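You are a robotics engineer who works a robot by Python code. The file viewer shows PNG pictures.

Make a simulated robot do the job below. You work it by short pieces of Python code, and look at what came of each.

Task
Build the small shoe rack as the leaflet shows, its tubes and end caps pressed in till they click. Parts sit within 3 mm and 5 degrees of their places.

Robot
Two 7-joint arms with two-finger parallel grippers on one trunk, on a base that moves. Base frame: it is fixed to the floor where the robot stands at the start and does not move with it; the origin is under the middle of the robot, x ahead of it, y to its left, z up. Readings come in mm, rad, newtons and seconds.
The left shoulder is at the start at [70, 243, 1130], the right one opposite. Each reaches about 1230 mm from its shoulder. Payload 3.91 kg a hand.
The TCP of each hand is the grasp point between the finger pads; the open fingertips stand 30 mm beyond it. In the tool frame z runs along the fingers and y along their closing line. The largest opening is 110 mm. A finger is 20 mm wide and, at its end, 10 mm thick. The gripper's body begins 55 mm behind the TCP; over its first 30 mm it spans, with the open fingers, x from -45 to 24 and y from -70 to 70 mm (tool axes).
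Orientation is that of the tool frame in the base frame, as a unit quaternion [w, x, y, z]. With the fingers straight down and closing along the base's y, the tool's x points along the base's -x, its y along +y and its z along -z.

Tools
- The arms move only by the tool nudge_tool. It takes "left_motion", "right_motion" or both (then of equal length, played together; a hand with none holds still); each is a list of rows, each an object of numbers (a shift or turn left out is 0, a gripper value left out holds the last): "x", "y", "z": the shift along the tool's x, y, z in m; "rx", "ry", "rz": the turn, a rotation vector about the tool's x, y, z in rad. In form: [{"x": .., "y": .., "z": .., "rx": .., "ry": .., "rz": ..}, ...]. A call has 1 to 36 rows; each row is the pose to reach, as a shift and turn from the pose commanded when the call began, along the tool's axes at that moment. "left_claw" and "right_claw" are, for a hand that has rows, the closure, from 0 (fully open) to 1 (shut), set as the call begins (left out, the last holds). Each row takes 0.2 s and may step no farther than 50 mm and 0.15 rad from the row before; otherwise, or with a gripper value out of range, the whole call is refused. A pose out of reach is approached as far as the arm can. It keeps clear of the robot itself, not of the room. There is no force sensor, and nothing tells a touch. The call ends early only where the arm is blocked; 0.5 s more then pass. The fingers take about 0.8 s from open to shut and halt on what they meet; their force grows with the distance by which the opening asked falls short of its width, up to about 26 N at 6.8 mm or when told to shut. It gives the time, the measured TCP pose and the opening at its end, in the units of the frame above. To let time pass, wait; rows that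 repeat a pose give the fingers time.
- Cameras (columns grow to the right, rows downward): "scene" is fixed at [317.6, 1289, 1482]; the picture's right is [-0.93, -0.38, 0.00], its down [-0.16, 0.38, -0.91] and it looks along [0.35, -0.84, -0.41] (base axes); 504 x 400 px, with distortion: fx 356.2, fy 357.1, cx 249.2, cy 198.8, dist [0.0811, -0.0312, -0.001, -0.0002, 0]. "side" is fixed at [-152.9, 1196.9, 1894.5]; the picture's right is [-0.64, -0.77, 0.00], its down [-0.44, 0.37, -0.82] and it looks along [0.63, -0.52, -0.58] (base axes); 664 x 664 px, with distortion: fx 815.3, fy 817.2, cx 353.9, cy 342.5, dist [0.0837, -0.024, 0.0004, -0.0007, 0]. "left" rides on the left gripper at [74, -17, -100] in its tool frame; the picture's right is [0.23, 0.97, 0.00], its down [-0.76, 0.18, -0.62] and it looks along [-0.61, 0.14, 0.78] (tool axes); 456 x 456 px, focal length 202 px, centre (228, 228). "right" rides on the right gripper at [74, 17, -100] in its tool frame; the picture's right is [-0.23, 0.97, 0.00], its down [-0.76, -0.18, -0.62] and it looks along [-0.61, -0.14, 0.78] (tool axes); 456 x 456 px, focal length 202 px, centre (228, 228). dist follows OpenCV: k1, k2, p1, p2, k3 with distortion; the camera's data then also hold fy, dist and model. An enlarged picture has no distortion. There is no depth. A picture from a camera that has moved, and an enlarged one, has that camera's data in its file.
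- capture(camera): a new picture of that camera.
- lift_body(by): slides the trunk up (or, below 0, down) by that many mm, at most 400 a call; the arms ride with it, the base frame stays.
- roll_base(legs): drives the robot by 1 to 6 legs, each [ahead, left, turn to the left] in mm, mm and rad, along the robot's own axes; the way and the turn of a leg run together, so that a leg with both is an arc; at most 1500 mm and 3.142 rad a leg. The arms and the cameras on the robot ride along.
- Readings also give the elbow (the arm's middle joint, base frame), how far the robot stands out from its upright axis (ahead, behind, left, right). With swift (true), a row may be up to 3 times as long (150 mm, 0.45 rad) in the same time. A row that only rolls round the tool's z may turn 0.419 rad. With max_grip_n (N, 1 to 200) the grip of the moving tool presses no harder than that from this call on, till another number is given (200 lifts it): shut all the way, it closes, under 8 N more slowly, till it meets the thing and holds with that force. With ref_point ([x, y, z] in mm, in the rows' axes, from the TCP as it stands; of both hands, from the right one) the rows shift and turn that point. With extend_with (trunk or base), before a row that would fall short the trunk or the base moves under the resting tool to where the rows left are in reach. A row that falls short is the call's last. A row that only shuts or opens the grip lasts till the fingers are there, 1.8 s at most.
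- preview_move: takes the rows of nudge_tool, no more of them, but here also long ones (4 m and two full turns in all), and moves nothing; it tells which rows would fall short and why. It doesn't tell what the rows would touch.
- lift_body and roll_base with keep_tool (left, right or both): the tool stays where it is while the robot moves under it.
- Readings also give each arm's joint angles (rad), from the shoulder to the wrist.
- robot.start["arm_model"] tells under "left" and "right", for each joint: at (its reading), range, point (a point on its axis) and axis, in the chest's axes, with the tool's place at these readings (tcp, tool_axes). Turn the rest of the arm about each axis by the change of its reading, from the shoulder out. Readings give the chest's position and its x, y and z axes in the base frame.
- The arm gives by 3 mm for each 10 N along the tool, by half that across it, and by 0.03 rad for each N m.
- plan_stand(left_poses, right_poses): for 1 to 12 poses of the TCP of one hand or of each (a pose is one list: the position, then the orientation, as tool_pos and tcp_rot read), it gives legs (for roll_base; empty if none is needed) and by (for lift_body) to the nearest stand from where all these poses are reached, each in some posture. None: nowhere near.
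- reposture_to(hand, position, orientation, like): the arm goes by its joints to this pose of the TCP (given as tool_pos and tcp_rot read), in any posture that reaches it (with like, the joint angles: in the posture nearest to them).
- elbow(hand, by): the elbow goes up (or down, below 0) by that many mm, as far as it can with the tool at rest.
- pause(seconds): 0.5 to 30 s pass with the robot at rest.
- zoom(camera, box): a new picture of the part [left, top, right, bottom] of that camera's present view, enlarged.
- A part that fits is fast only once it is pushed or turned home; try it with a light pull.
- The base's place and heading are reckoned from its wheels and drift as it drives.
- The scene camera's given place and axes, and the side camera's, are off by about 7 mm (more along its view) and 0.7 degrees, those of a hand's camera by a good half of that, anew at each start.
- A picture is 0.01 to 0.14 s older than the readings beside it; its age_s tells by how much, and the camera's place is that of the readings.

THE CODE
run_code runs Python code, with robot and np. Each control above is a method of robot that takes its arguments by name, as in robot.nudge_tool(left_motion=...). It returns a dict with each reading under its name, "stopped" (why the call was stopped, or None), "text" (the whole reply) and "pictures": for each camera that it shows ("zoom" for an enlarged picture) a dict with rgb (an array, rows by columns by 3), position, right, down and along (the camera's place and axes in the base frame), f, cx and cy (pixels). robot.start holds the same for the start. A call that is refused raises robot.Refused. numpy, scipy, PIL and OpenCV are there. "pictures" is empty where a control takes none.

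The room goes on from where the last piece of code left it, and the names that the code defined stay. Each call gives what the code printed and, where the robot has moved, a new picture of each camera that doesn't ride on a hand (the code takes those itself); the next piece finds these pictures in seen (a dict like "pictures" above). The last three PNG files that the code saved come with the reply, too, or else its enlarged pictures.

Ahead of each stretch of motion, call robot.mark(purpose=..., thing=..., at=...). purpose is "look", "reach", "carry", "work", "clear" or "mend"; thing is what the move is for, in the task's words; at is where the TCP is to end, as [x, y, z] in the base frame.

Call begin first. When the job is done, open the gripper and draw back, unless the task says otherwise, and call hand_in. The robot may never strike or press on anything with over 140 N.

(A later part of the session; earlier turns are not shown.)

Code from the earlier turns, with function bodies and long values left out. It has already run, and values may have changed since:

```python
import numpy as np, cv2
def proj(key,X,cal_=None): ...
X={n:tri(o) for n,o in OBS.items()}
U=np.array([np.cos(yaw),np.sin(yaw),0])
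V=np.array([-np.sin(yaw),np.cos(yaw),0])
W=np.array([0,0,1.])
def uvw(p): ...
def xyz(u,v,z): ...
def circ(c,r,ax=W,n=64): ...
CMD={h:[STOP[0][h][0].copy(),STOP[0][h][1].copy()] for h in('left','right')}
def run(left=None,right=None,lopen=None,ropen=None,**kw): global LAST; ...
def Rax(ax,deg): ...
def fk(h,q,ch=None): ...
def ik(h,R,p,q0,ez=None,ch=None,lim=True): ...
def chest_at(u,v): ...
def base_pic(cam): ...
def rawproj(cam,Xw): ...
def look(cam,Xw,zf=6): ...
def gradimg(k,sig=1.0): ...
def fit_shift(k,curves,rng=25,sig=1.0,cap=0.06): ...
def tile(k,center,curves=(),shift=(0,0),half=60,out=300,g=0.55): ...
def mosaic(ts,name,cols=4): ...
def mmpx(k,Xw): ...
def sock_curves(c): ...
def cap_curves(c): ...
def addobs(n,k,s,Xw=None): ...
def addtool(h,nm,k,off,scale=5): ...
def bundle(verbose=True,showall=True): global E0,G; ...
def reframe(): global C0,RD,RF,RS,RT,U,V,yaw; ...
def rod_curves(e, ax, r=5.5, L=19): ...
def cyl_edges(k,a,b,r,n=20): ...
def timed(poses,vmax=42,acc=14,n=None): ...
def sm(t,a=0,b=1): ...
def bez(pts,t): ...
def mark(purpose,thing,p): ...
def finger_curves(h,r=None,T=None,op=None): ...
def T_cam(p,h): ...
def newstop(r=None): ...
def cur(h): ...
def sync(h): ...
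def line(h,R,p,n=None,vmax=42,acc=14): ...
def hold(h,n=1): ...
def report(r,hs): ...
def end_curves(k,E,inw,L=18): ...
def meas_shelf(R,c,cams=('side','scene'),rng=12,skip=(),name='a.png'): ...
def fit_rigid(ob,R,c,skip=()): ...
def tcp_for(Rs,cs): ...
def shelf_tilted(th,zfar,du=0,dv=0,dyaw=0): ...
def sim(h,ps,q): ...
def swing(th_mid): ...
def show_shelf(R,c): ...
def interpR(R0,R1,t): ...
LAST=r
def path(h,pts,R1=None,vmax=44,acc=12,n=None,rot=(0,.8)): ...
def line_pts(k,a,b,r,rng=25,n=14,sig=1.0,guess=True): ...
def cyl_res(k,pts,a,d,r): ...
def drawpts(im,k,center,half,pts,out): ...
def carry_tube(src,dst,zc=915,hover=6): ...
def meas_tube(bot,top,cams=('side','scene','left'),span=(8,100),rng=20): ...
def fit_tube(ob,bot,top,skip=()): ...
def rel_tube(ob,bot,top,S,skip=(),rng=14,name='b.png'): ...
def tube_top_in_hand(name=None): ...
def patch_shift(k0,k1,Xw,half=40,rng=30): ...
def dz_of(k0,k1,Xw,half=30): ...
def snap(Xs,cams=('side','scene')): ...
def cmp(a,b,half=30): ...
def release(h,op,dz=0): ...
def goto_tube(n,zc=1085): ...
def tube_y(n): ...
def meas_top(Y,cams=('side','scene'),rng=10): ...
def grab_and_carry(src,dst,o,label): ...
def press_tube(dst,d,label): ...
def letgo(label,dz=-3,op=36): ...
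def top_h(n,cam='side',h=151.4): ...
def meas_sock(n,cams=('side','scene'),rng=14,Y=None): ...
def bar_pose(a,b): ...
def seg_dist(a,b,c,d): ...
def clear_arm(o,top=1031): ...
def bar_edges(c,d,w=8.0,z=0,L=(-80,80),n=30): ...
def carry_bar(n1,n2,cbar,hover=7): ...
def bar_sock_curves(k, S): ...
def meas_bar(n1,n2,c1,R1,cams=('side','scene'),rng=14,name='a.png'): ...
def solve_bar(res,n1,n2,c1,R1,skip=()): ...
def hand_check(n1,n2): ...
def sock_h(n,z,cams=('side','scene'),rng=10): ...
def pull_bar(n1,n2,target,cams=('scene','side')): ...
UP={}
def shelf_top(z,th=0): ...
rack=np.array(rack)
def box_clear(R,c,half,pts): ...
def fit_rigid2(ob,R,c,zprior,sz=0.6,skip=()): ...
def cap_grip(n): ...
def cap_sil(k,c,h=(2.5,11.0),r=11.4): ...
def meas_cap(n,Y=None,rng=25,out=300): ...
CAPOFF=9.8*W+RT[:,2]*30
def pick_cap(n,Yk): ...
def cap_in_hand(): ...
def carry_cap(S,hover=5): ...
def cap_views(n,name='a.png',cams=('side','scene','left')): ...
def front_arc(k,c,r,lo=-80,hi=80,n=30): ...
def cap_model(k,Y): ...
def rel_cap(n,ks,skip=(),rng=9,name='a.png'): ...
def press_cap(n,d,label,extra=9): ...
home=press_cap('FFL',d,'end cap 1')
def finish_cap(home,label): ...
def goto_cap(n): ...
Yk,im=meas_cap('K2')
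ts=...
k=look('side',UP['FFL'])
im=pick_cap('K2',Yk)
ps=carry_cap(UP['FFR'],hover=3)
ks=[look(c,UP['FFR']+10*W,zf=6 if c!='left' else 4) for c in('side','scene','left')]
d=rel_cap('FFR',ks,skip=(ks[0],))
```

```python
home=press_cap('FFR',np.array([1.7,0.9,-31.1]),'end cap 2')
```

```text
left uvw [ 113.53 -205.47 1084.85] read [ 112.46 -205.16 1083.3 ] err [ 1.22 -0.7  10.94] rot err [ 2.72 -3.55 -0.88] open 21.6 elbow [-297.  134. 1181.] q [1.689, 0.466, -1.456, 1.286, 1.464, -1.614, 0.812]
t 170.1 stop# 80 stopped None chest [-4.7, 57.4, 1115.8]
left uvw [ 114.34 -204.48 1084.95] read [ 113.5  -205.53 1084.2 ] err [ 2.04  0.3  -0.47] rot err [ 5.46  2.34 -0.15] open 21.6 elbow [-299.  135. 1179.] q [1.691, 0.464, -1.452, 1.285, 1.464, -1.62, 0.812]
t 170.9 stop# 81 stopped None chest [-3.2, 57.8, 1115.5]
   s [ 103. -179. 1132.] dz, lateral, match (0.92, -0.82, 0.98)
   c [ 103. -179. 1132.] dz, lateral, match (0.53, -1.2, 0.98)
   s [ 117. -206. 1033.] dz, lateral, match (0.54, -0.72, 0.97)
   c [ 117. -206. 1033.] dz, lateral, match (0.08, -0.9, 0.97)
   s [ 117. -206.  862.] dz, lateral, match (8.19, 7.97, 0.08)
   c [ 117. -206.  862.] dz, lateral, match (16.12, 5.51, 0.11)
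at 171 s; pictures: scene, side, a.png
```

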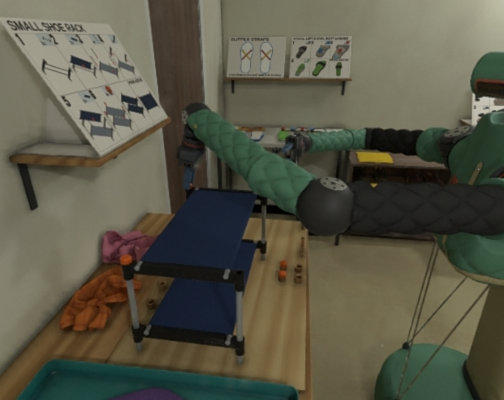

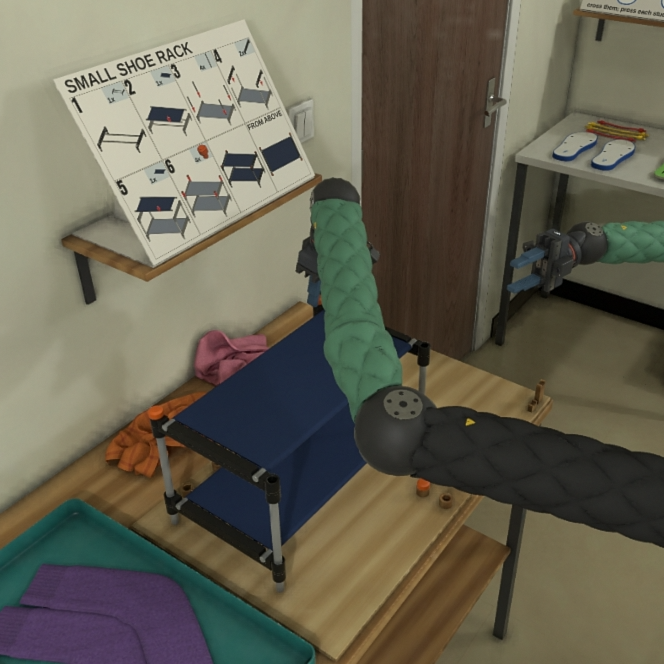

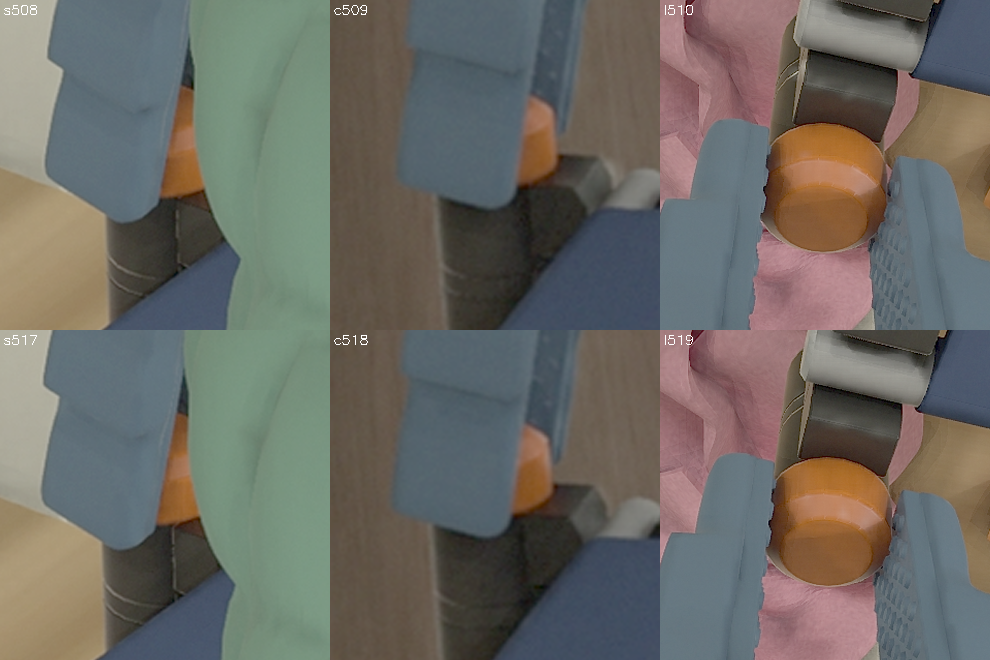

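```python
R,p=CMD['left']; Rr,tt=cur('left'); pts=[tt+Rr@[0,27,-48],UP['FFR']-24*W]; A=snap(pts); kl0=look('left',UP['FFR'],zf=4)
run(left=line('left',R,home+5*W,n=2)); B=snap(pts); cmp(A,B,half=24); kl1=look('left',UP['FFR'],zf=4)
mosaic([tile(k,UP['FFR'],half=30/mmpx(k,UP['FFR']),out=330,g=.5) for k in (A[2][0],A[3][0],kl0,B[2][0],B[3][0],kl1)],'a.png',3)
```

```text
left uvw [ 114.49 -206.29 1088.49] read [ 112.6 -205.4 1087.2] err [ 2.19 -1.51  0.58] rot err [ 4.37  0.61 -0.88] open 21.6 elbow [-296.  132. 1181.] q [1.695, 0.464, -1.45, 1.286, 1.464, -1.623, 0.812]
t 171.7 stop# 82 stopped None chest [-2.8, 57.9, 1115.8]
   s [ 104. -178. 1132.] dz, lateral, match (3.12, 0.2, 0.96)
   c [ 104. -178. 1132.] dz, lateral, match (3.15, 0.29, 0.99)
   s [ 117. -206. 1029.] dz, lateral, match (3.05, 0.1, 0.99)
   c [ 117. -206. 1029.] dz, lateral, match (3.25, 0.35, 0.96)
at 172 s; pictures: scene, side, a.png
```

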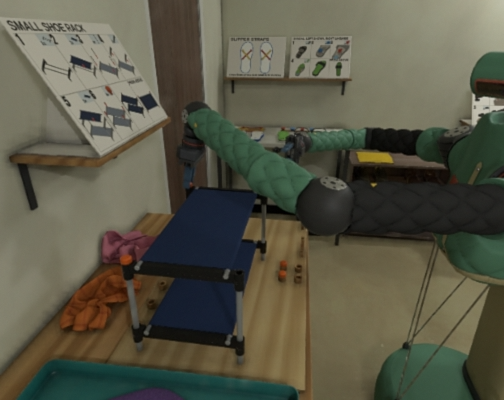

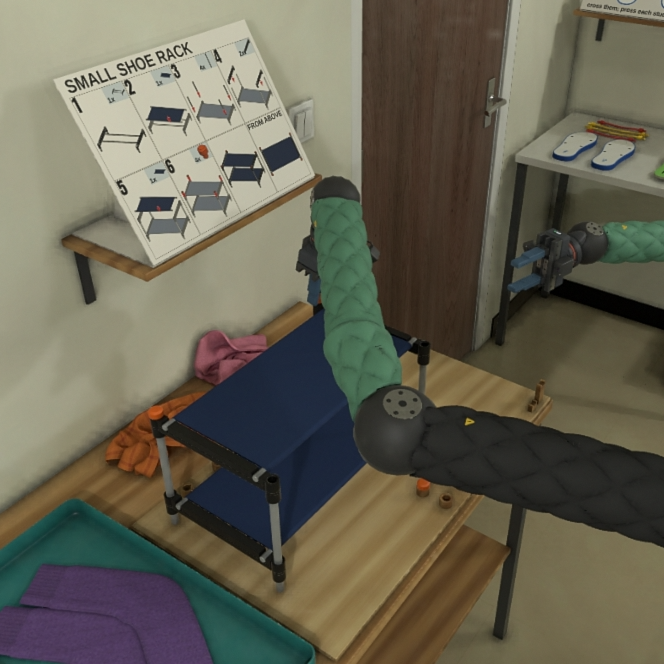

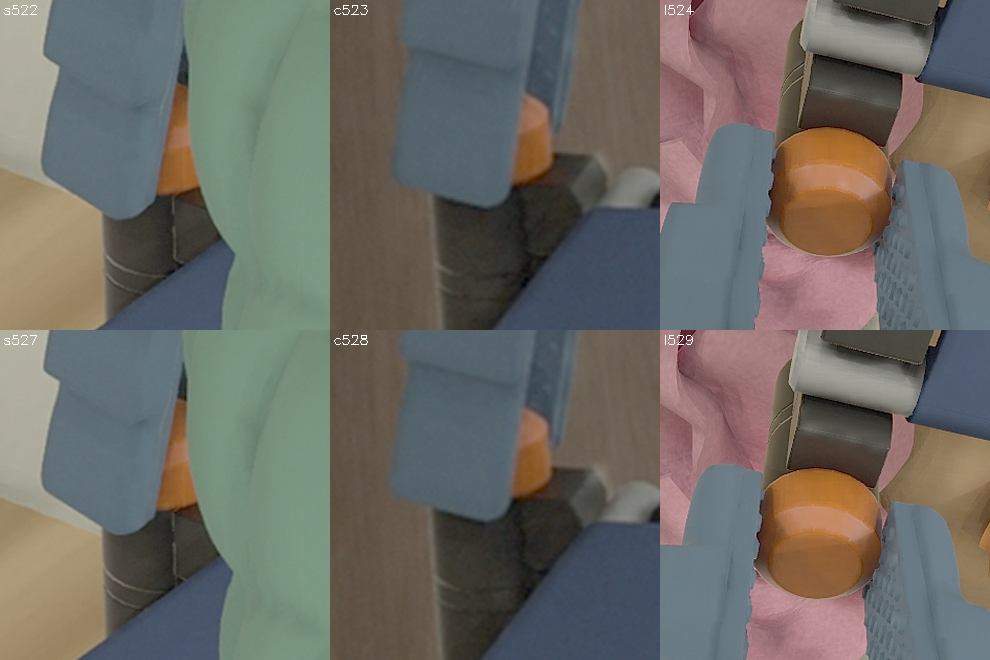

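```python
finish_cap(home,'end cap 2')
ps=goto_cap('K1'); mark('reach','end cap 3',X['K1']-CAPOFF)
r=run(left=ps)
Yk,im=meas_cap('K1')
ts=[cv2.resize(im,(250,250))]
for n in('FNR','FNL'):
    o,t=meas_sock(n,Y=UP[n],rng=8); ts+=[cv2.resize(a,(250,250)) for a in t]
for c in('side','scene'):
    k=look(c,UP['FFR']); ts.append(tile(k,UP['FFR'],[circ(UP['FFR']+11.6*W,8)],half=30/mmpx(k,UP['FFR']),out=250))
mosaic(ts,'a.png')
```

```text
left uvw [ 112.35 -205.65 1084.61] read [ 111.73 -204.77 1083.3 ] err [ 0.04 -0.87  5.2 ] rot err [ 4.2  -2.86 -0.43] open 21.6 elbow [-296.  136. 1179.] q [1.688, 0.466, -1.449, 1.29, 1.459, -1.618, 0.813]
t 172.3 stop# 83 stopped None chest [-4.3, 57.1, 1114.6]
left uvw [ 112.4  -205.39 1079.83] read [ 112.41 -206.18 1079.5 ] err [ 0.09 -0.62  0.42] rot err [ 3.15 -2.2  -0.95] open 41.6 elbow [-294.  131. 1176.] q [1.684, 0.468, -1.45, 1.293, 1.457, -1.614, 0.817]
t 173.2 stop# 84 stopped None chest [-3.8, 57.2, 1114.3]
clearance fingers, body, forearm axis 42 32 125 18 [ 1.46  0.86 -1.55  2.14  1.27 -1.49  1.3 ]
left uvw [-194.3  -161.28  893.28] read [-196.56 -162.63  891.2 ] err [3.48 1.59 1.78] rot err [ 4.53 -2.46  0.01] open 41.6 elbow [-411.  311. 1086.] q [1.489, 0.86, -1.543, 2.166, 1.293, -1.518, 1.309]
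t 177.1 stop# 85 stopped None chest [-4.6, 58.8, 1113.9]
K1 [-190.97 -161.1   836.95] 0.92 from TCP (uvw) [  3.33   0.19 -56.32]
FNR s531 [-121.72 -204.24 1053.31] 0.77
FNR c532 [-121.45 -203.5  1053.31] 0.91
FNL s533 [-120.05  205.96 1054.1 ] 0.81
FNL c534 [-119.15  204.78 1054.1 ] 0.83
at 177 s; pictures: scene, side, a.png
```

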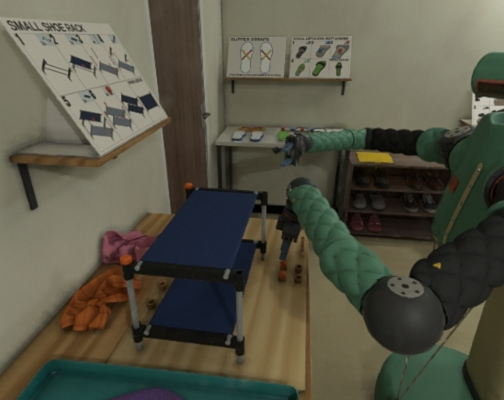

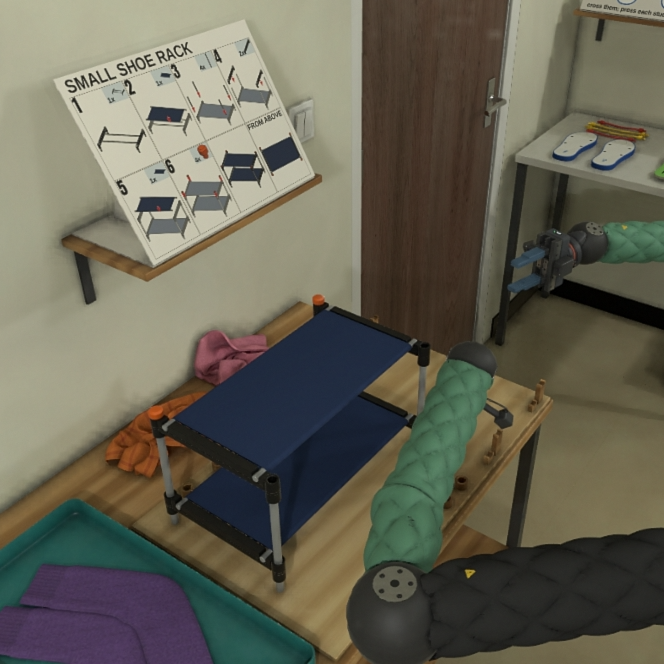

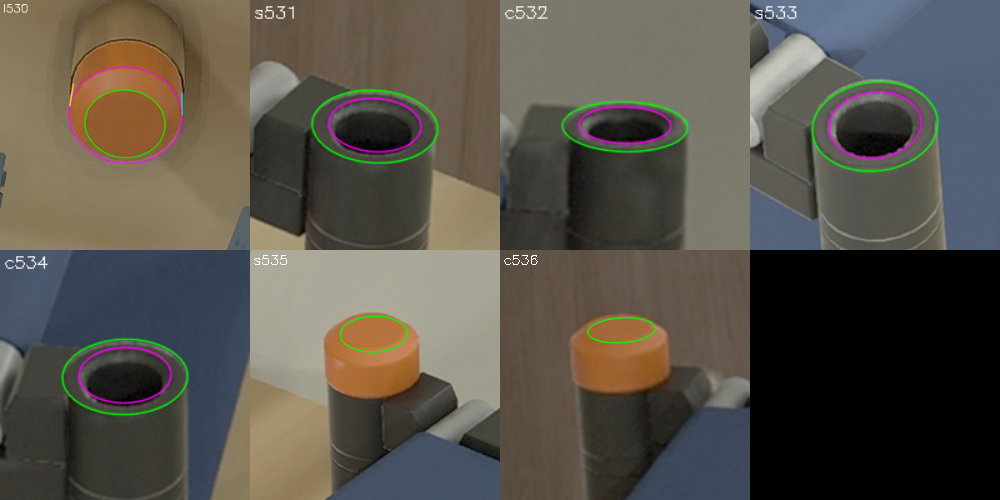

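```python
UP['FNR']=xyz(-121.6,-203.8,1053.3)
im=pick_cap('K1',Yk); assert 21<LAST['left_opening']<23
def carry_cap_near(S,hover=3):
    R,p=CMD['left']; end=S+(hover+27.3)*W-CAPOFF+(CMD['left'][1]-cur('left')[1])*np.array([.5,.5,0])
    up=p+35*W; a=p.copy(); a[2]=1150; a=a-10*U; b=end.copy(); b[2]=1140
    D=[(R,p+(up-p)*t) for t in np.linspace(0,1,6)[:-1]]+[(R,bez([up,a-100*W,a,a,b,b,end],t)) for t in np.linspace(0,1,150)]
    rk=np.vstack([rack,[xyz(u,v,1041) for u in np.linspace(-93,93,10) for v in np.linspace(-200,200,21)]])
    c1_=min(box_clear(R_,p_+R_@[0,0,0],np.array([14,28,46]),rk)-11 for R_,p_ in D[:-35]); c2_=min(box_clear(R_,p_+R_@[25,0,-130],np.array([70,58,75]),rk)-11 for R_,p_ in D)
    ps=timed(D,vmax=44,acc=9); S_=sim('left',ps,LAST['left_joint angles']); c3_=min(clear_arm(o,1054) for o in S_)
    print('clearances',round(c1_),round(c2_),round(c3_),[uvw(p).round() for R,p in ps[-7:]]); assert c1_>15 and c2_>15 and c3_>85; return ps
ps=carry_cap_near(UP['FNR']); mark('carry','end cap 3',ps[-1][1])
r=run(left=ps)
ks=[look(c,UP['FNR']+10*W,zf=6 if c!='left' else 4) for c in('side','scene','left')]
d=rel_cap('FNR',ks)
```

```text
left uvw [-200.03 -163.06  855.5 ] read [-199.16 -164.34  855.2 ] err [ 0.65 -0.38  0.78] rot err [ 3.94 -2.8  -1.05] open 41.6 elbow [-415.  307. 1069.] q [1.438, 0.86, -1.573, 2.168, 1.229, -1.484, 1.323]
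t 178.4 stop# 86 stopped None chest [-4.9, 58.7, 1119.2]
K1 [-191.94 -162.28  836.95] 0.9 from TCP (uvw) [  8.09   0.79 -18.55]
left uvw [-199.31 -163.75  857.04] read [-199.62 -164.53  855.5 ] err [ 1.37 -1.06  2.32] rot err [-2.73 -1.26 -2.47] open 21.4 elbow [-414.  308. 1068.] q [1.438, 0.862, -1.571, 2.169, 1.23, -1.48, 1.321]
t 179.5 stop# 87 stopped None chest [-5.0, 58.7, 1119.2]
clearances 33 35 127 [array([-205., -165., 1081.]), array([-194., -171., 1120.]), array([-167., -184., 1138.]), array([-142., -197., 1134.]), array([-130., -203., 1120.]), array([-129., -203., 1108.]), array([-129., -203., 1103.])]
left uvw [-128.01 -203.39 1104.03] read [-128.72 -204.35 1102.8 ] err [ 0.51 -0.13  0.89] rot err [ 0.42  3.69 -0.05] open 21.4 elbow [-364.  251. 1191.] q [1.723, 0.716, -1.407, 1.941, 1.569, -1.7, 1.222]
t 182.7 stop# 88 stopped None chest [-4.8, 58.3, 1115.9]
s538 sock [2.49 1.93] 0.04 cap [ 2.89 -2.45] 0.15
c539 sock [ 0.1  -0.15] 0.92 cap [-1.9   4.85] 0.73
l540 sock [ 0.39 -0.23] 0.75 cap [-0.11  1.89] 0.93
cap top to socket (du,dv,dz) [ -1.64   0.96 -31.13] sd [0.26 0.3  0.29] cost 177.1
at 183 s; pictures: scene, side, a.png
```

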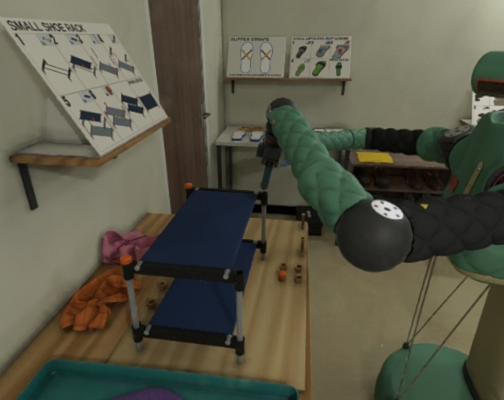

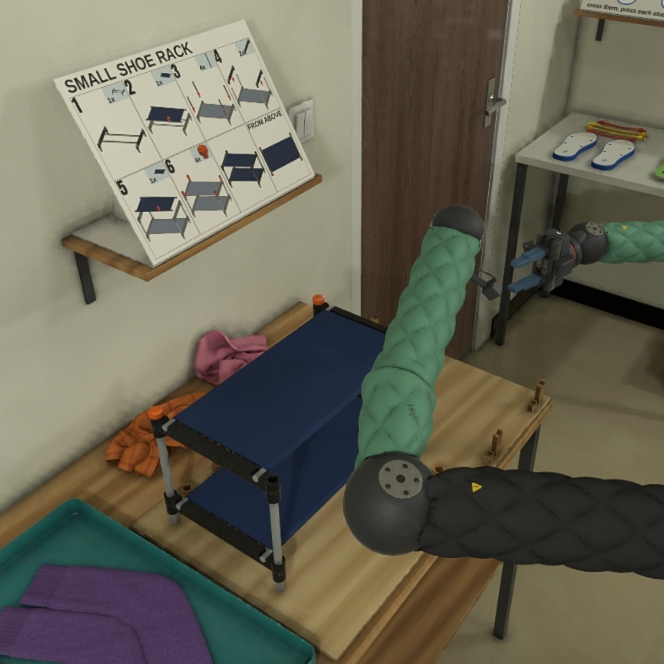

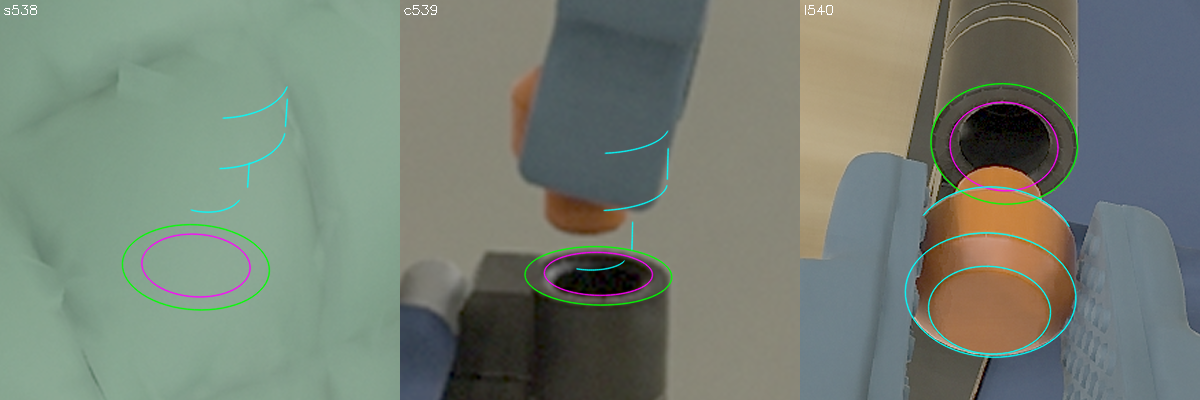

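```python
cap_model_full=cap_model
def cap_model(k,Y):
    if k[0]=='l': return cap_model_full(k,Y)
    return cyl_edges(k,Y-19.5*W,Y-22.5*W,6.3,10)+[front_arc(k,Y-23.6*W,5.7,-75,75)]
d=rel_cap('FNR',ks,skip=(ks[0],),rng=7)
```

```text
c539 sock [ 0.1  -0.15] 0.92 cap [-2.65  0.5 ] 0.98
l540 sock [ 0.39 -0.23] 0.75 cap [-0.11  1.89] 0.93
cap top to socket (du,dv,dz) [ -2.41  -0.2  -31.58] sd [0.31 0.32 0.33] cost 1.4
at 183 s; pictures: a.png
```

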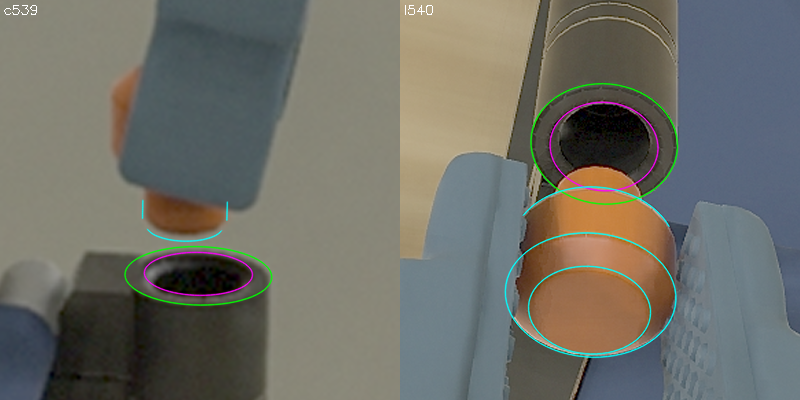

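```python
def press_cap(n,d,label,extra=9,pull=4):
    R,p=CMD['left']; ph=p+d[0]*U+d[1]*V; home=ph+(d[2]+11.6)*W
    mark('work',label+' (press in till it clicks)',home)
    run(left=[(R,ph-3*W)]+timed([(R,ph-3*W),(R,home-extra*W)],vmax=5,acc=3))
    Rr,tt=cur('left'); b=UP[n].copy(); b[2]=862
    pts=[tt+Rr@[0,27,-48],UP[n]-24*W,b]; A=snap(pts)
    ks=[look(c,UP[n],zf=6 if c!='left' else 4) for c in('side','scene','left')]
    run(left=line('left',R,home+pull*W,n=3)); B=snap(pts); cmp(A,B,half=24)
    ks2=[look(c,UP[n],zf=6 if c!='left' else 4) for c in('side','scene','left')]
    mosaic([tile(k,UP[n],half=30/mmpx(k,UP[n]),out=330,g=.5) for k in ks+ks2],'a.png',3)
    return home
home=press_cap('FNR',np.array([-2.1,-0.5,-32.3]),'end cap 3')
```

```text
left uvw [-131.45 -203.15 1083.23] read [-129.93 -204.25 1082.9 ] err [-0.83  0.62  9.78] rot err [-3.22 -4.41 -2.16] open 21.4 elbow [-364.  254. 1176.] q [1.693, 0.723, -1.415, 1.958, 1.538, -1.677, 1.227]
t 184.6 stop# 89 stopped None chest [-6.7, 57.1, 1117.2]
left uvw [-130.27 -205.1  1086.52] read [-130.93 -204.1  1085.5 ] err [ 0.35 -1.33  0.08] rot err [-1.22  4.62 -1.86] open 21.4 elbow [-364.  251. 1179.] q [1.698, 0.717, -1.41, 1.953, 1.55, -1.691, 1.227]
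t 185.5 stop# 90 stopped None chest [-4.7, 58.3, 1116.1]
   s [-142. -176. 1130.] dz, lateral, match (4.43, -3.33, 0.98)
   c [-142. -176. 1130.] dz, lateral, match (3.45, -1.78, 0.96)
   s [-122. -204. 1029.] dz, lateral, match (nan, nan, 0.0)
   c [-122. -204. 1029.] dz, lateral, match (3.2, -0.64, 0.91)
   s [-122. -204.  862.] dz, lateral, match (4.81, -3.33, 0.99)
   c [-122. -204.  862.] dz, lateral, match (0.42, -0.6, 0.91)
at 186 s; pictures: scene, side, a.png
```

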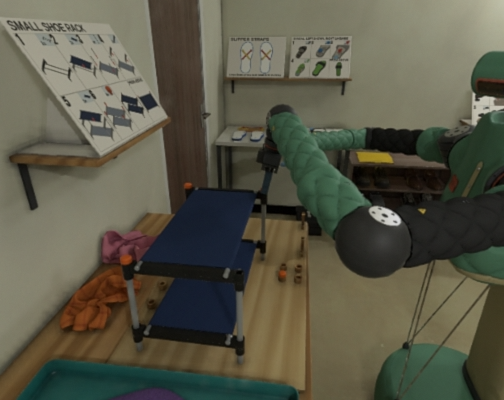

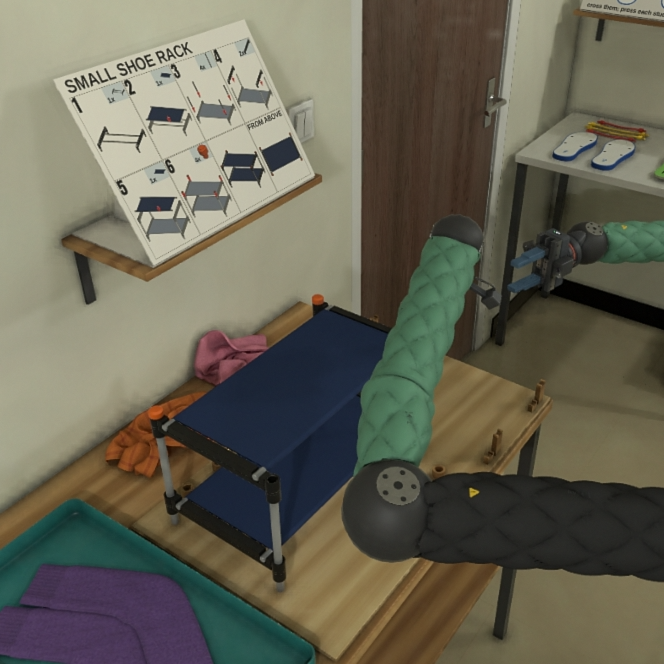

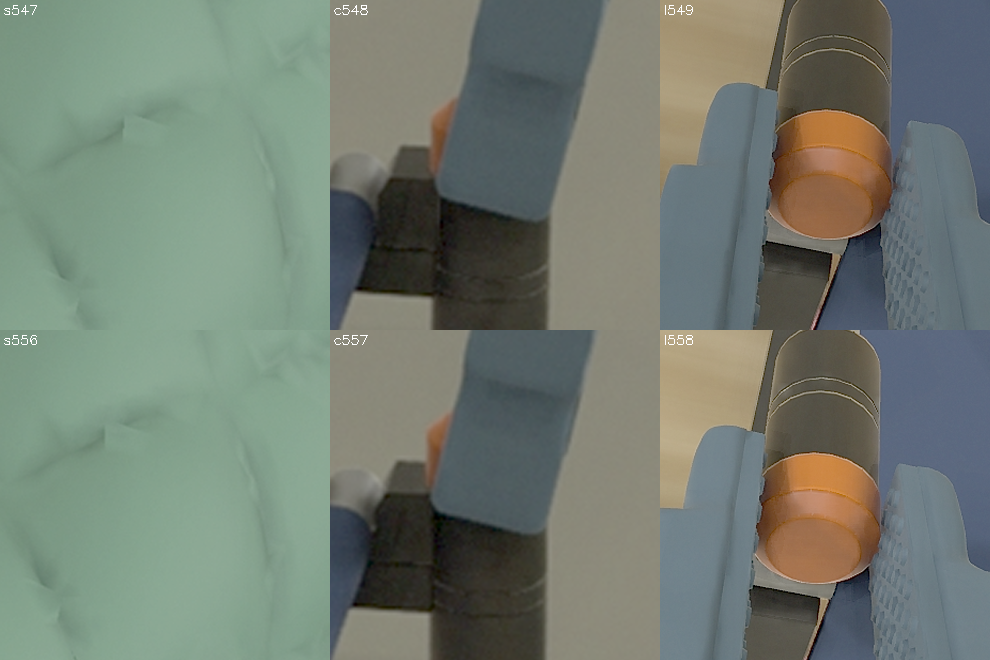

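```python
Rr,tt=cur('left'); k=look('scene',tt+Rr@[0,20,0]); S=UP['FNR']+3.2*W
scr=[tt+Rr@[sx*5.48,71.39-55+10.7,-48.85] for sx in(1,-1)]
cv=[circ(s,2.3,Rr[:,1]) for s in scr]; s1,v1=fit_shift(k,cv,rng=6,sig=.8,cap=.03)
cs=[front_arc(k,S-18.2*W,11),front_arc(k,S-22.2*W,11),front_arc(k,S-40*W,11)]+cyl_edges(k,S-22*W,S-39*W,11); 
k2=look('scene',S-20*W); cs=[front_arc(k2,S-40*W,11,-85,85)]+cyl_edges(k2,S-26*W,S-39*W,11); s2,v2=fit_shift(k2,cs,rng=5,sig=.8)
ez=proj(k,tt+W)-proj(k,tt); eu=proj(k,tt+U)-proj(k,tt); a=np.linalg.solve(np.c_[eu,ez],s1)
ez=proj(k2,S+W)-proj(k2,S); eu=proj(k2,S+U)-proj(k2,S); b=np.linalg.solve(np.c_[eu,ez],s2)
print(a,v1,b,v2,uvw(tt),uvw(S))
rel=uvw(S)+[b[0],0,b[1]]-uvw(tt)-[a[0],0,a[1]]; print('socket top from TCP',rel)
for du in(0,-2.5,-4): 
    print(du,'tip above rim',-(30-(rel[0]+du)*np.sin(np.radians(12)))/np.cos(np.radians(12))-rel[2])
mosaic([tile(k,np.mean(scr,0),cv,s1,half=16/mmpx(k,tt),out=400),tile(k2,S-20*W,cs+[front_arc(k2,S-18.2*W,11),circ(S,11)],s2,half=32/mmpx(k,tt),out=400)],'a.png')
```

```text
[0.02 0.64] 0.8461908050836522 [0.72 0.23] 0.992699704447339 [-130.27 -205.1  1086.52] [-121.6 -203.8 1056.5]
socket top from TCP [  9.37   1.3  -30.44]
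0 tip above rim 1.7616260799225358
-2.5 tip above rim 1.2302346757474787
-4 tip above rim 0.9113998332424451
at 186 s; pictures: a.png
```

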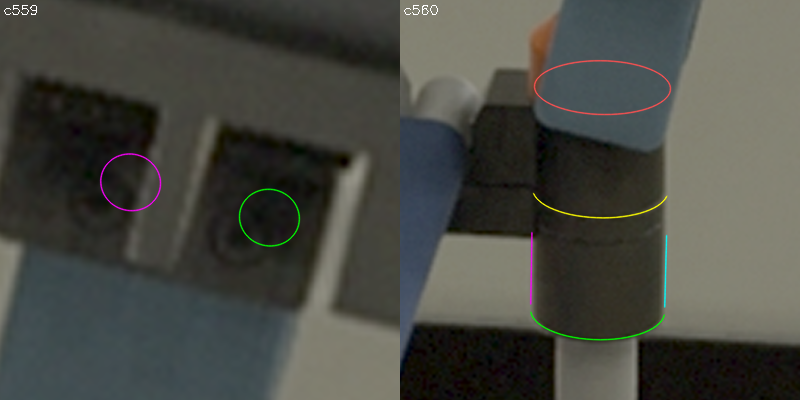

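```python
R,p=CMD['left']; mark('work','end cap 3 (check the click with a clean grip)',home)
run(left=line('left',R,home-3*W,n=2))
run(left=[(R,home),(R,home+3*W+1.5*U)],lopen=30)
run(left=hold('left'),lopen=0)
Rr,tt=cur('left'); pts=[tt+Rr@[0,22,0],UP['FNR']-26*W]; A=snap(pts,('scene',)); kl0=look('left',UP['FNR'],zf=4)
run(left=line('left',R,home+7*W+1.5*U,n=2)); B=snap(pts,('scene',)); cmp(A,B,half=24); kl1=look('left',UP['FNR'],zf=4)
mosaic([tile(k,UP['FNR'],half=30/mmpx(k,UP['FNR']),out=330,g=.5) for k in (A[1][0],kl0,B[1][0],kl1)],'a.png',4)
```

```text
left uvw [-129.46 -203.89 1083.7 ] read [-129.37 -204.49 1081.8 ] err [ 1.16 -0.12  4.26] rot err [-0.06 -2.51 -0.36] open 21.4 elbow [-364.  255. 1177.] q [1.693, 0.719, -1.412, 1.958, 1.539, -1.684, 1.23]
t 186.1 stop# 91 stopped None chest [-4.9, 58.2, 1116.3]
left uvw [-127.73 -204.76 1086.48] read [-129.45 -205.2  1085.8 ] err [ 1.4  -0.99  1.04] rot err [ 2.05  0.27 -1.84] open 29.7 elbow [-361.  252. 1180.] q [1.696, 0.717, -1.408, 1.953, 1.543, -1.689, 1.229]
t 187.0 stop# 92 stopped None chest [-4.8, 58.1, 1116.2]
left uvw [-127.45 -204.7  1086.69] read [-129.13 -205.17 1086.1 ] err [ 1.68 -0.93  1.25] rot err [ 3.73  1.53 -1.6 ] open 21.6 elbow [-361.  252. 1180.] q [1.696, 0.716, -1.41, 1.953, 1.543, -1.691, 1.229]
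t 187.7 stop# 93 stopped None chest [-4.7, 58.3, 1116.2]
left uvw [-128.52 -204.09 1089.72] read [-129.28 -204.52 1090.  ] err [ 0.6  -0.32  0.28] rot err [ 0.23  1.67 -0.33] open 21.6 elbow [-363.  250. 1184.] q [1.716, 0.717, -1.421, 1.95, 1.559, -1.686, 1.225]
t 188.6 stop# 94 stopped None chest [-5.4, 59.0, 1115.2]
   c [-127. -183. 1087.] dz, lateral, match (2.8, 0.38, 0.97)
   c [-122. -204. 1027.] dz, lateral, match (3.1, 0.81, 0.86)
at 189 s; pictures: scene, side, a.png
```

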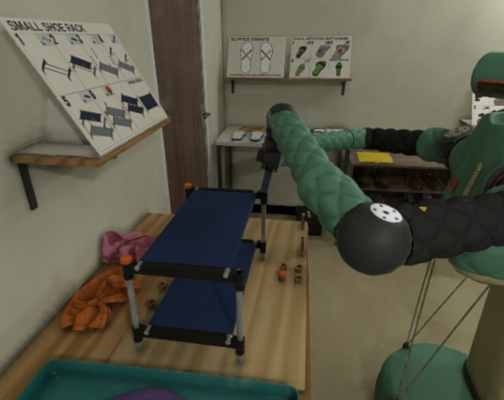

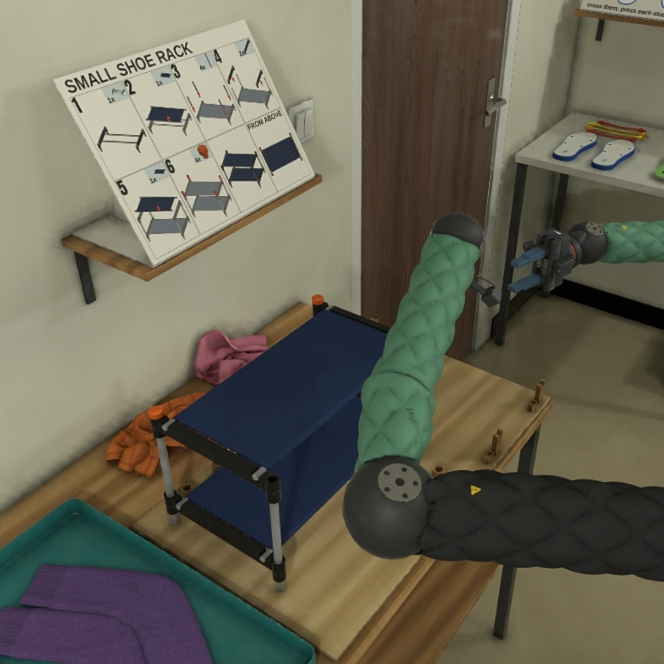

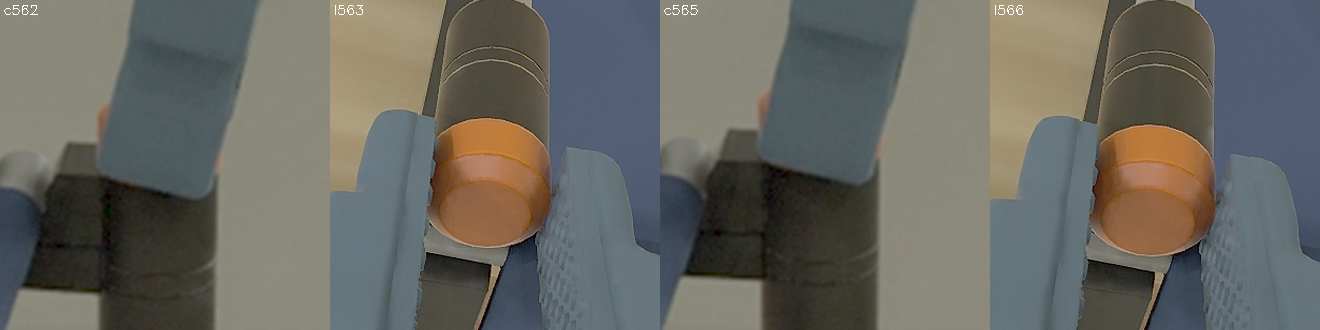

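```python
print(uvw(home), uvw(CMD['left'][1]), CAPOFF)
print({k:np.round(uvw(v),1) for k,v in UP.items()})
import PIL.Image as I
I.fromarray(np.zeros((8,8,3),np.uint8)).save('blank.png')
```

```text
[-130.62 -203.77 1082.44] [-129.12 -203.77 1089.44] [  6.05   1.53 -19.54]
{'FNL': array([-119.1,  206. , 1054.1]), 'FFL': array([ 119.2,  205.4, 1054.9]), 'FNR': array([-121.6, -203.8, 1053.3]), 'FFR': array([ 116.8, -205.7, 1052.6])}
at 189 s; pictures: blank.png
```

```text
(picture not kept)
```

```python
finish_cap(home+3*W+1.5*U,'end cap 3')
ps=goto_cap('K3'); mark('reach','end cap 4',X['K3']-CAPOFF); run(left=ps)
Yk,im=meas_cap('K3'); mosaic([im],'a.png')
```

```text
left uvw [-128.63 -205.04 1087.15] read [-128.19 -204.69 1086.9 ] err [ 0.5  -1.28  5.2 ] rot err [ 1.41 -4.85 -1.23] open 21.6 elbow [-366.  252. 1181.] q [1.709, 0.719, -1.422, 1.953, 1.546, -1.681, 1.229]
t 189.2 stop# 95 stopped None chest [-4.9, 58.0, 1115.2]
left uvw [-128.1  -203.73 1083.72] read [-129.47 -203.64 1082.8 ] err [1.03 0.04 1.78] rot err [ 2.15 -2.3   1.09] open 42.7 elbow [-362.  251. 1179.] q [1.707, 0.717, -1.424, 1.953, 1.546, -1.681, 1.229]
t 190.1 stop# 96 stopped None chest [-4.4, 58.2, 1114.9]
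clearance fingers, body, forearm axis 42 48 153 14 [ 1.46  0.96 -1.55  2.16  1.28 -1.47  1.21]
left uvw [-196.59 -107.7   893.86] read [-198.5  -105.92  892.6 ] err [1.74 0.46 2.24] rot err [ 2.38 -1.6  -1.51] open 42.7 elbow [-454.  349. 1086.] q [1.485, 0.967, -1.532, 2.182, 1.307, -1.497, 1.222]
t 193.4 stop# 97 stopped None chest [-5.5, 59.1, 1112.1]
K3 [-191.99 -107.96  837.08] 0.95 from TCP (uvw) [  4.6   -0.26 -56.78]
at 193 s; pictures: scene, side, a.png
```

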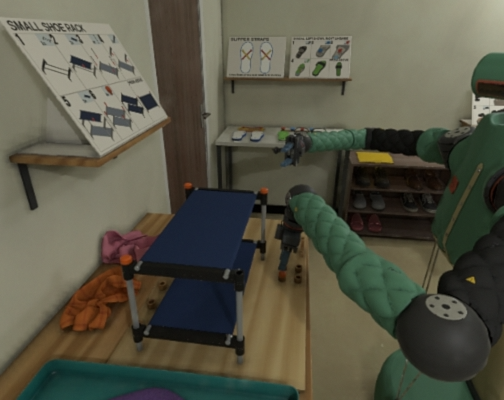

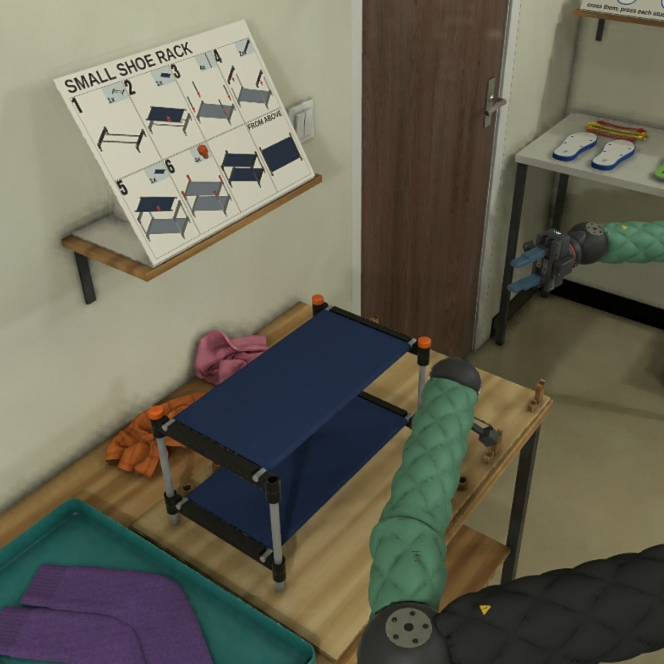

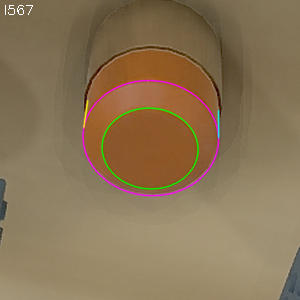

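```python
im=pick_cap('K3',Yk+1.5*W); 
k=look('left',Yk,zf=3)
mosaic([im,tile(k,Yk,half=40/mmpx(k,Yk),out=300)],'a.png'); print(LAST['left_opening'] if 'left_opening' in LAST else list(LAST.keys()))
```

```text
left uvw [-199.59 -106.66  858.37] read [-199.65 -109.65  857.1 ] err [0.38 1.76 2.48] rot err [ 1.09  0.22 -0.19] open 42.7 elbow [-455.  349. 1071.] q [1.443, 0.965, -1.567, 2.18, 1.25, -1.457, 1.232]
t 194.7 stop# 98 stopped None chest [-5.7, 58.4, 1113.6]
K3 [-193.39 -106.56  838.58] 0.9 from TCP (uvw) [  6.2    0.1  -19.79]
left uvw [-198.38 -108.05  857.34] read [-200.2  -107.75  857.8 ] err [1.59 0.37 1.46] rot err [3.37 3.07 0.1 ] open 21.7 elbow [-455.  344. 1076.] q [1.445, 0.963, -1.566, 2.18, 1.251, -1.461, 1.232]
t 195.5 stop# 99 stopped None chest [-5.8, 58.4, 1113.6]
21.7
at 196 s; pictures: scene, side, a.png
```

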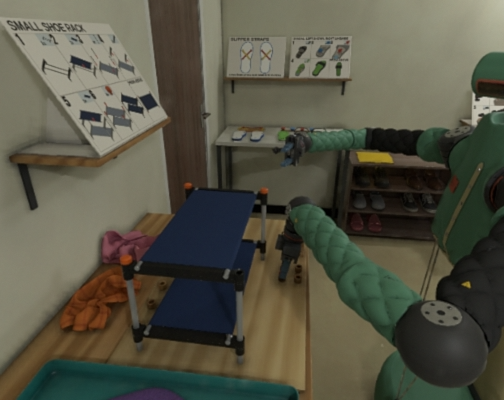

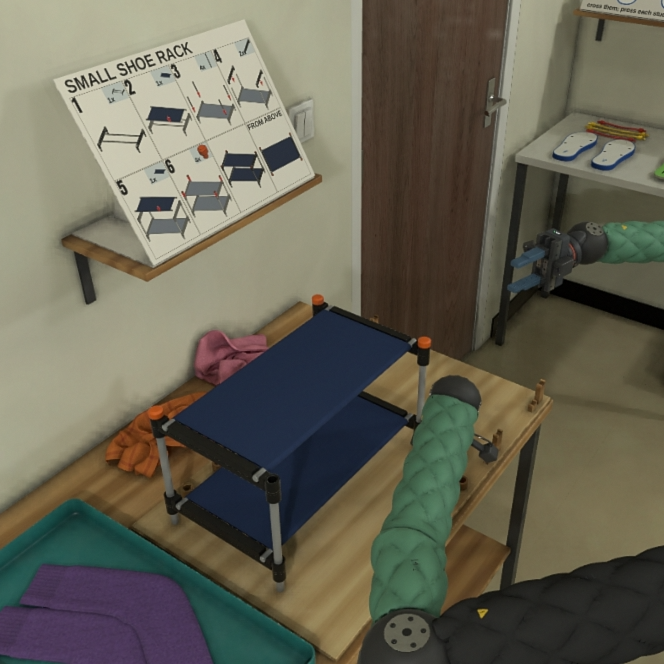

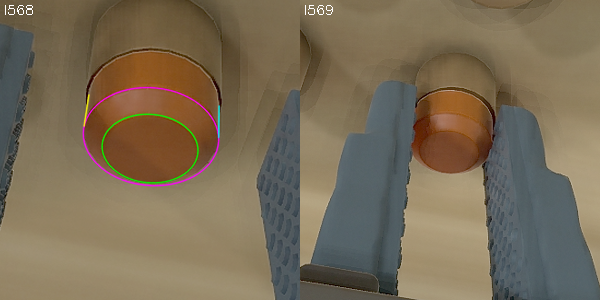

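```python
ps=carry_cap_near(UP['FNL'],hover=4.5)
mark('carry','end cap 4',ps[-1][1]); run(left=ps)
ks=[look(c,UP['FNL']+10*W,zf=6 if c!='left' else 4) for c in('side','scene','left')]
d=rel_cap('FNL',ks,rng=7)
```

```text
clearances 36 49 154 [array([-162.,   71., 1138.]), array([-151.,  113., 1138.]), array([-141.,  151., 1135.]), array([-133.,  180., 1131.]), array([-128.,  200., 1122.]), array([-126.,  206., 1110.]), array([-126.,  206., 1105.])]
left uvw [-124.63  206.16 1105.69] read [-125.91  206.52 1104.7 ] err [1.51 0.31 0.25] rot err [2.08 0.19 1.72] open 21.7 elbow [-596.  428. 1148.] q [1.726, 1.267, -1.405, 1.808, 1.576, -1.682, 0.541]
t 200.3 stop# 100 stopped None chest [-5.7, 60.5, 1110.5]
s570 sock [ 0.78 -0.45] 0.65 cap [-0.02 -0.05] 0.7
c571 sock [ 0.53 -0.27] 0.83 cap [0.85 1.15] 0.85
l572 sock [-0.1  -1.13] 0.71 cap [-0.54 -0.07] 0.93
cap top to socket (du,dv,dz) [ -0.59  -0.55 -32.42] sd [0.28 0.28 0.35] cost 11.7
at 200 s; pictures: scene, side, a.png
```

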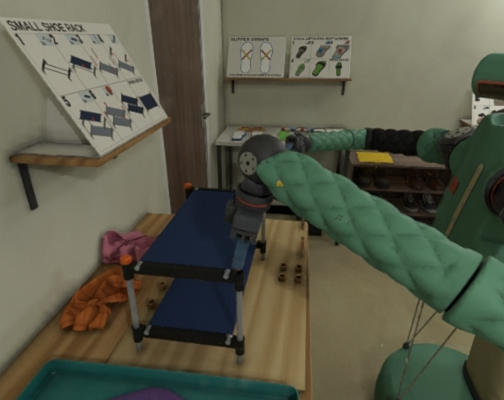

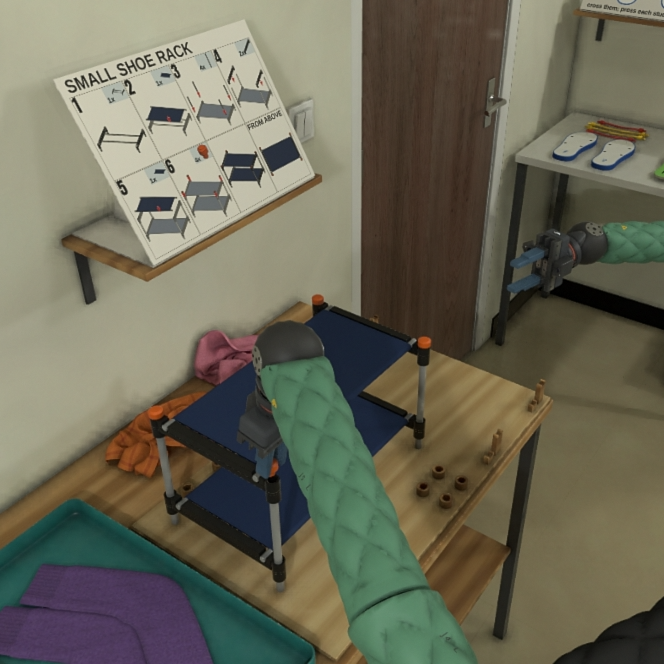

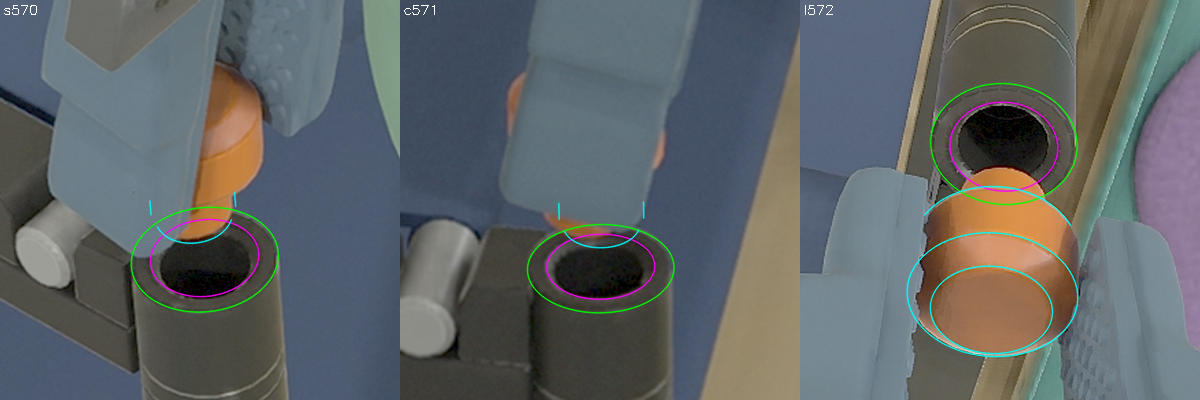

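```python
d1=rel_cap('FNL',ks,skip=(ks[1],),rng=7,name='b.png')
R,t=cur('left'); Y=(t+np.array(LAST['left_tool_pos']))/2+CAPOFF+1.5*W
S=UP['FNL']
print(uvw(Y),uvw(S))
ts=[]
for dd in (d,d1):
  Yc=S-(dd[0]*U+dd[1]*V+dd[2]*W)
  for k in ks:
    cs=sock_curves(S); s1,v1=fit_shift(k,cs,rng=7*(2 if k[0]=='l' else 1))
    cm=cap_model_full(k,Yc)+cyl_edges(k,Yc-12*W,Yc-22.5*W,6.3,10)+[front_arc(k,Yc-23.6*W,5.7,-75,75)]
    half=28/mmpx(k,S); im=tile(k,S+14*W,cs[:1],s1,half=half,out=440,g=.5); c=proj(k,S+14*W)+s1; sc=440/(2*half)
    for cu in cm: cv2.polylines(im,[np.round(((proj(k,cu)+s1-c)*sc+219.5)*16).astype(np.int32)],False,(0,255,255),1,cv2.LINE_AA,4)
    ts.append(im)
mosaic(ts,'a.png',3)
```

```text
s570 sock [ 0.78 -0.45] 0.65 cap [-0.02 -0.05] 0.7
l572 sock [-0.1  -1.13] 0.71 cap [-0.54 -0.07] 0.93
cap top to socket (du,dv,dz) [ -1.43  -0.33 -32.38] sd [0.48 0.28 0.55] cost 2.6
[-119.03  206.34 1087.15] [-119.11  206.03 1054.1 ]
at 200 s; pictures: b.png, a.png
```

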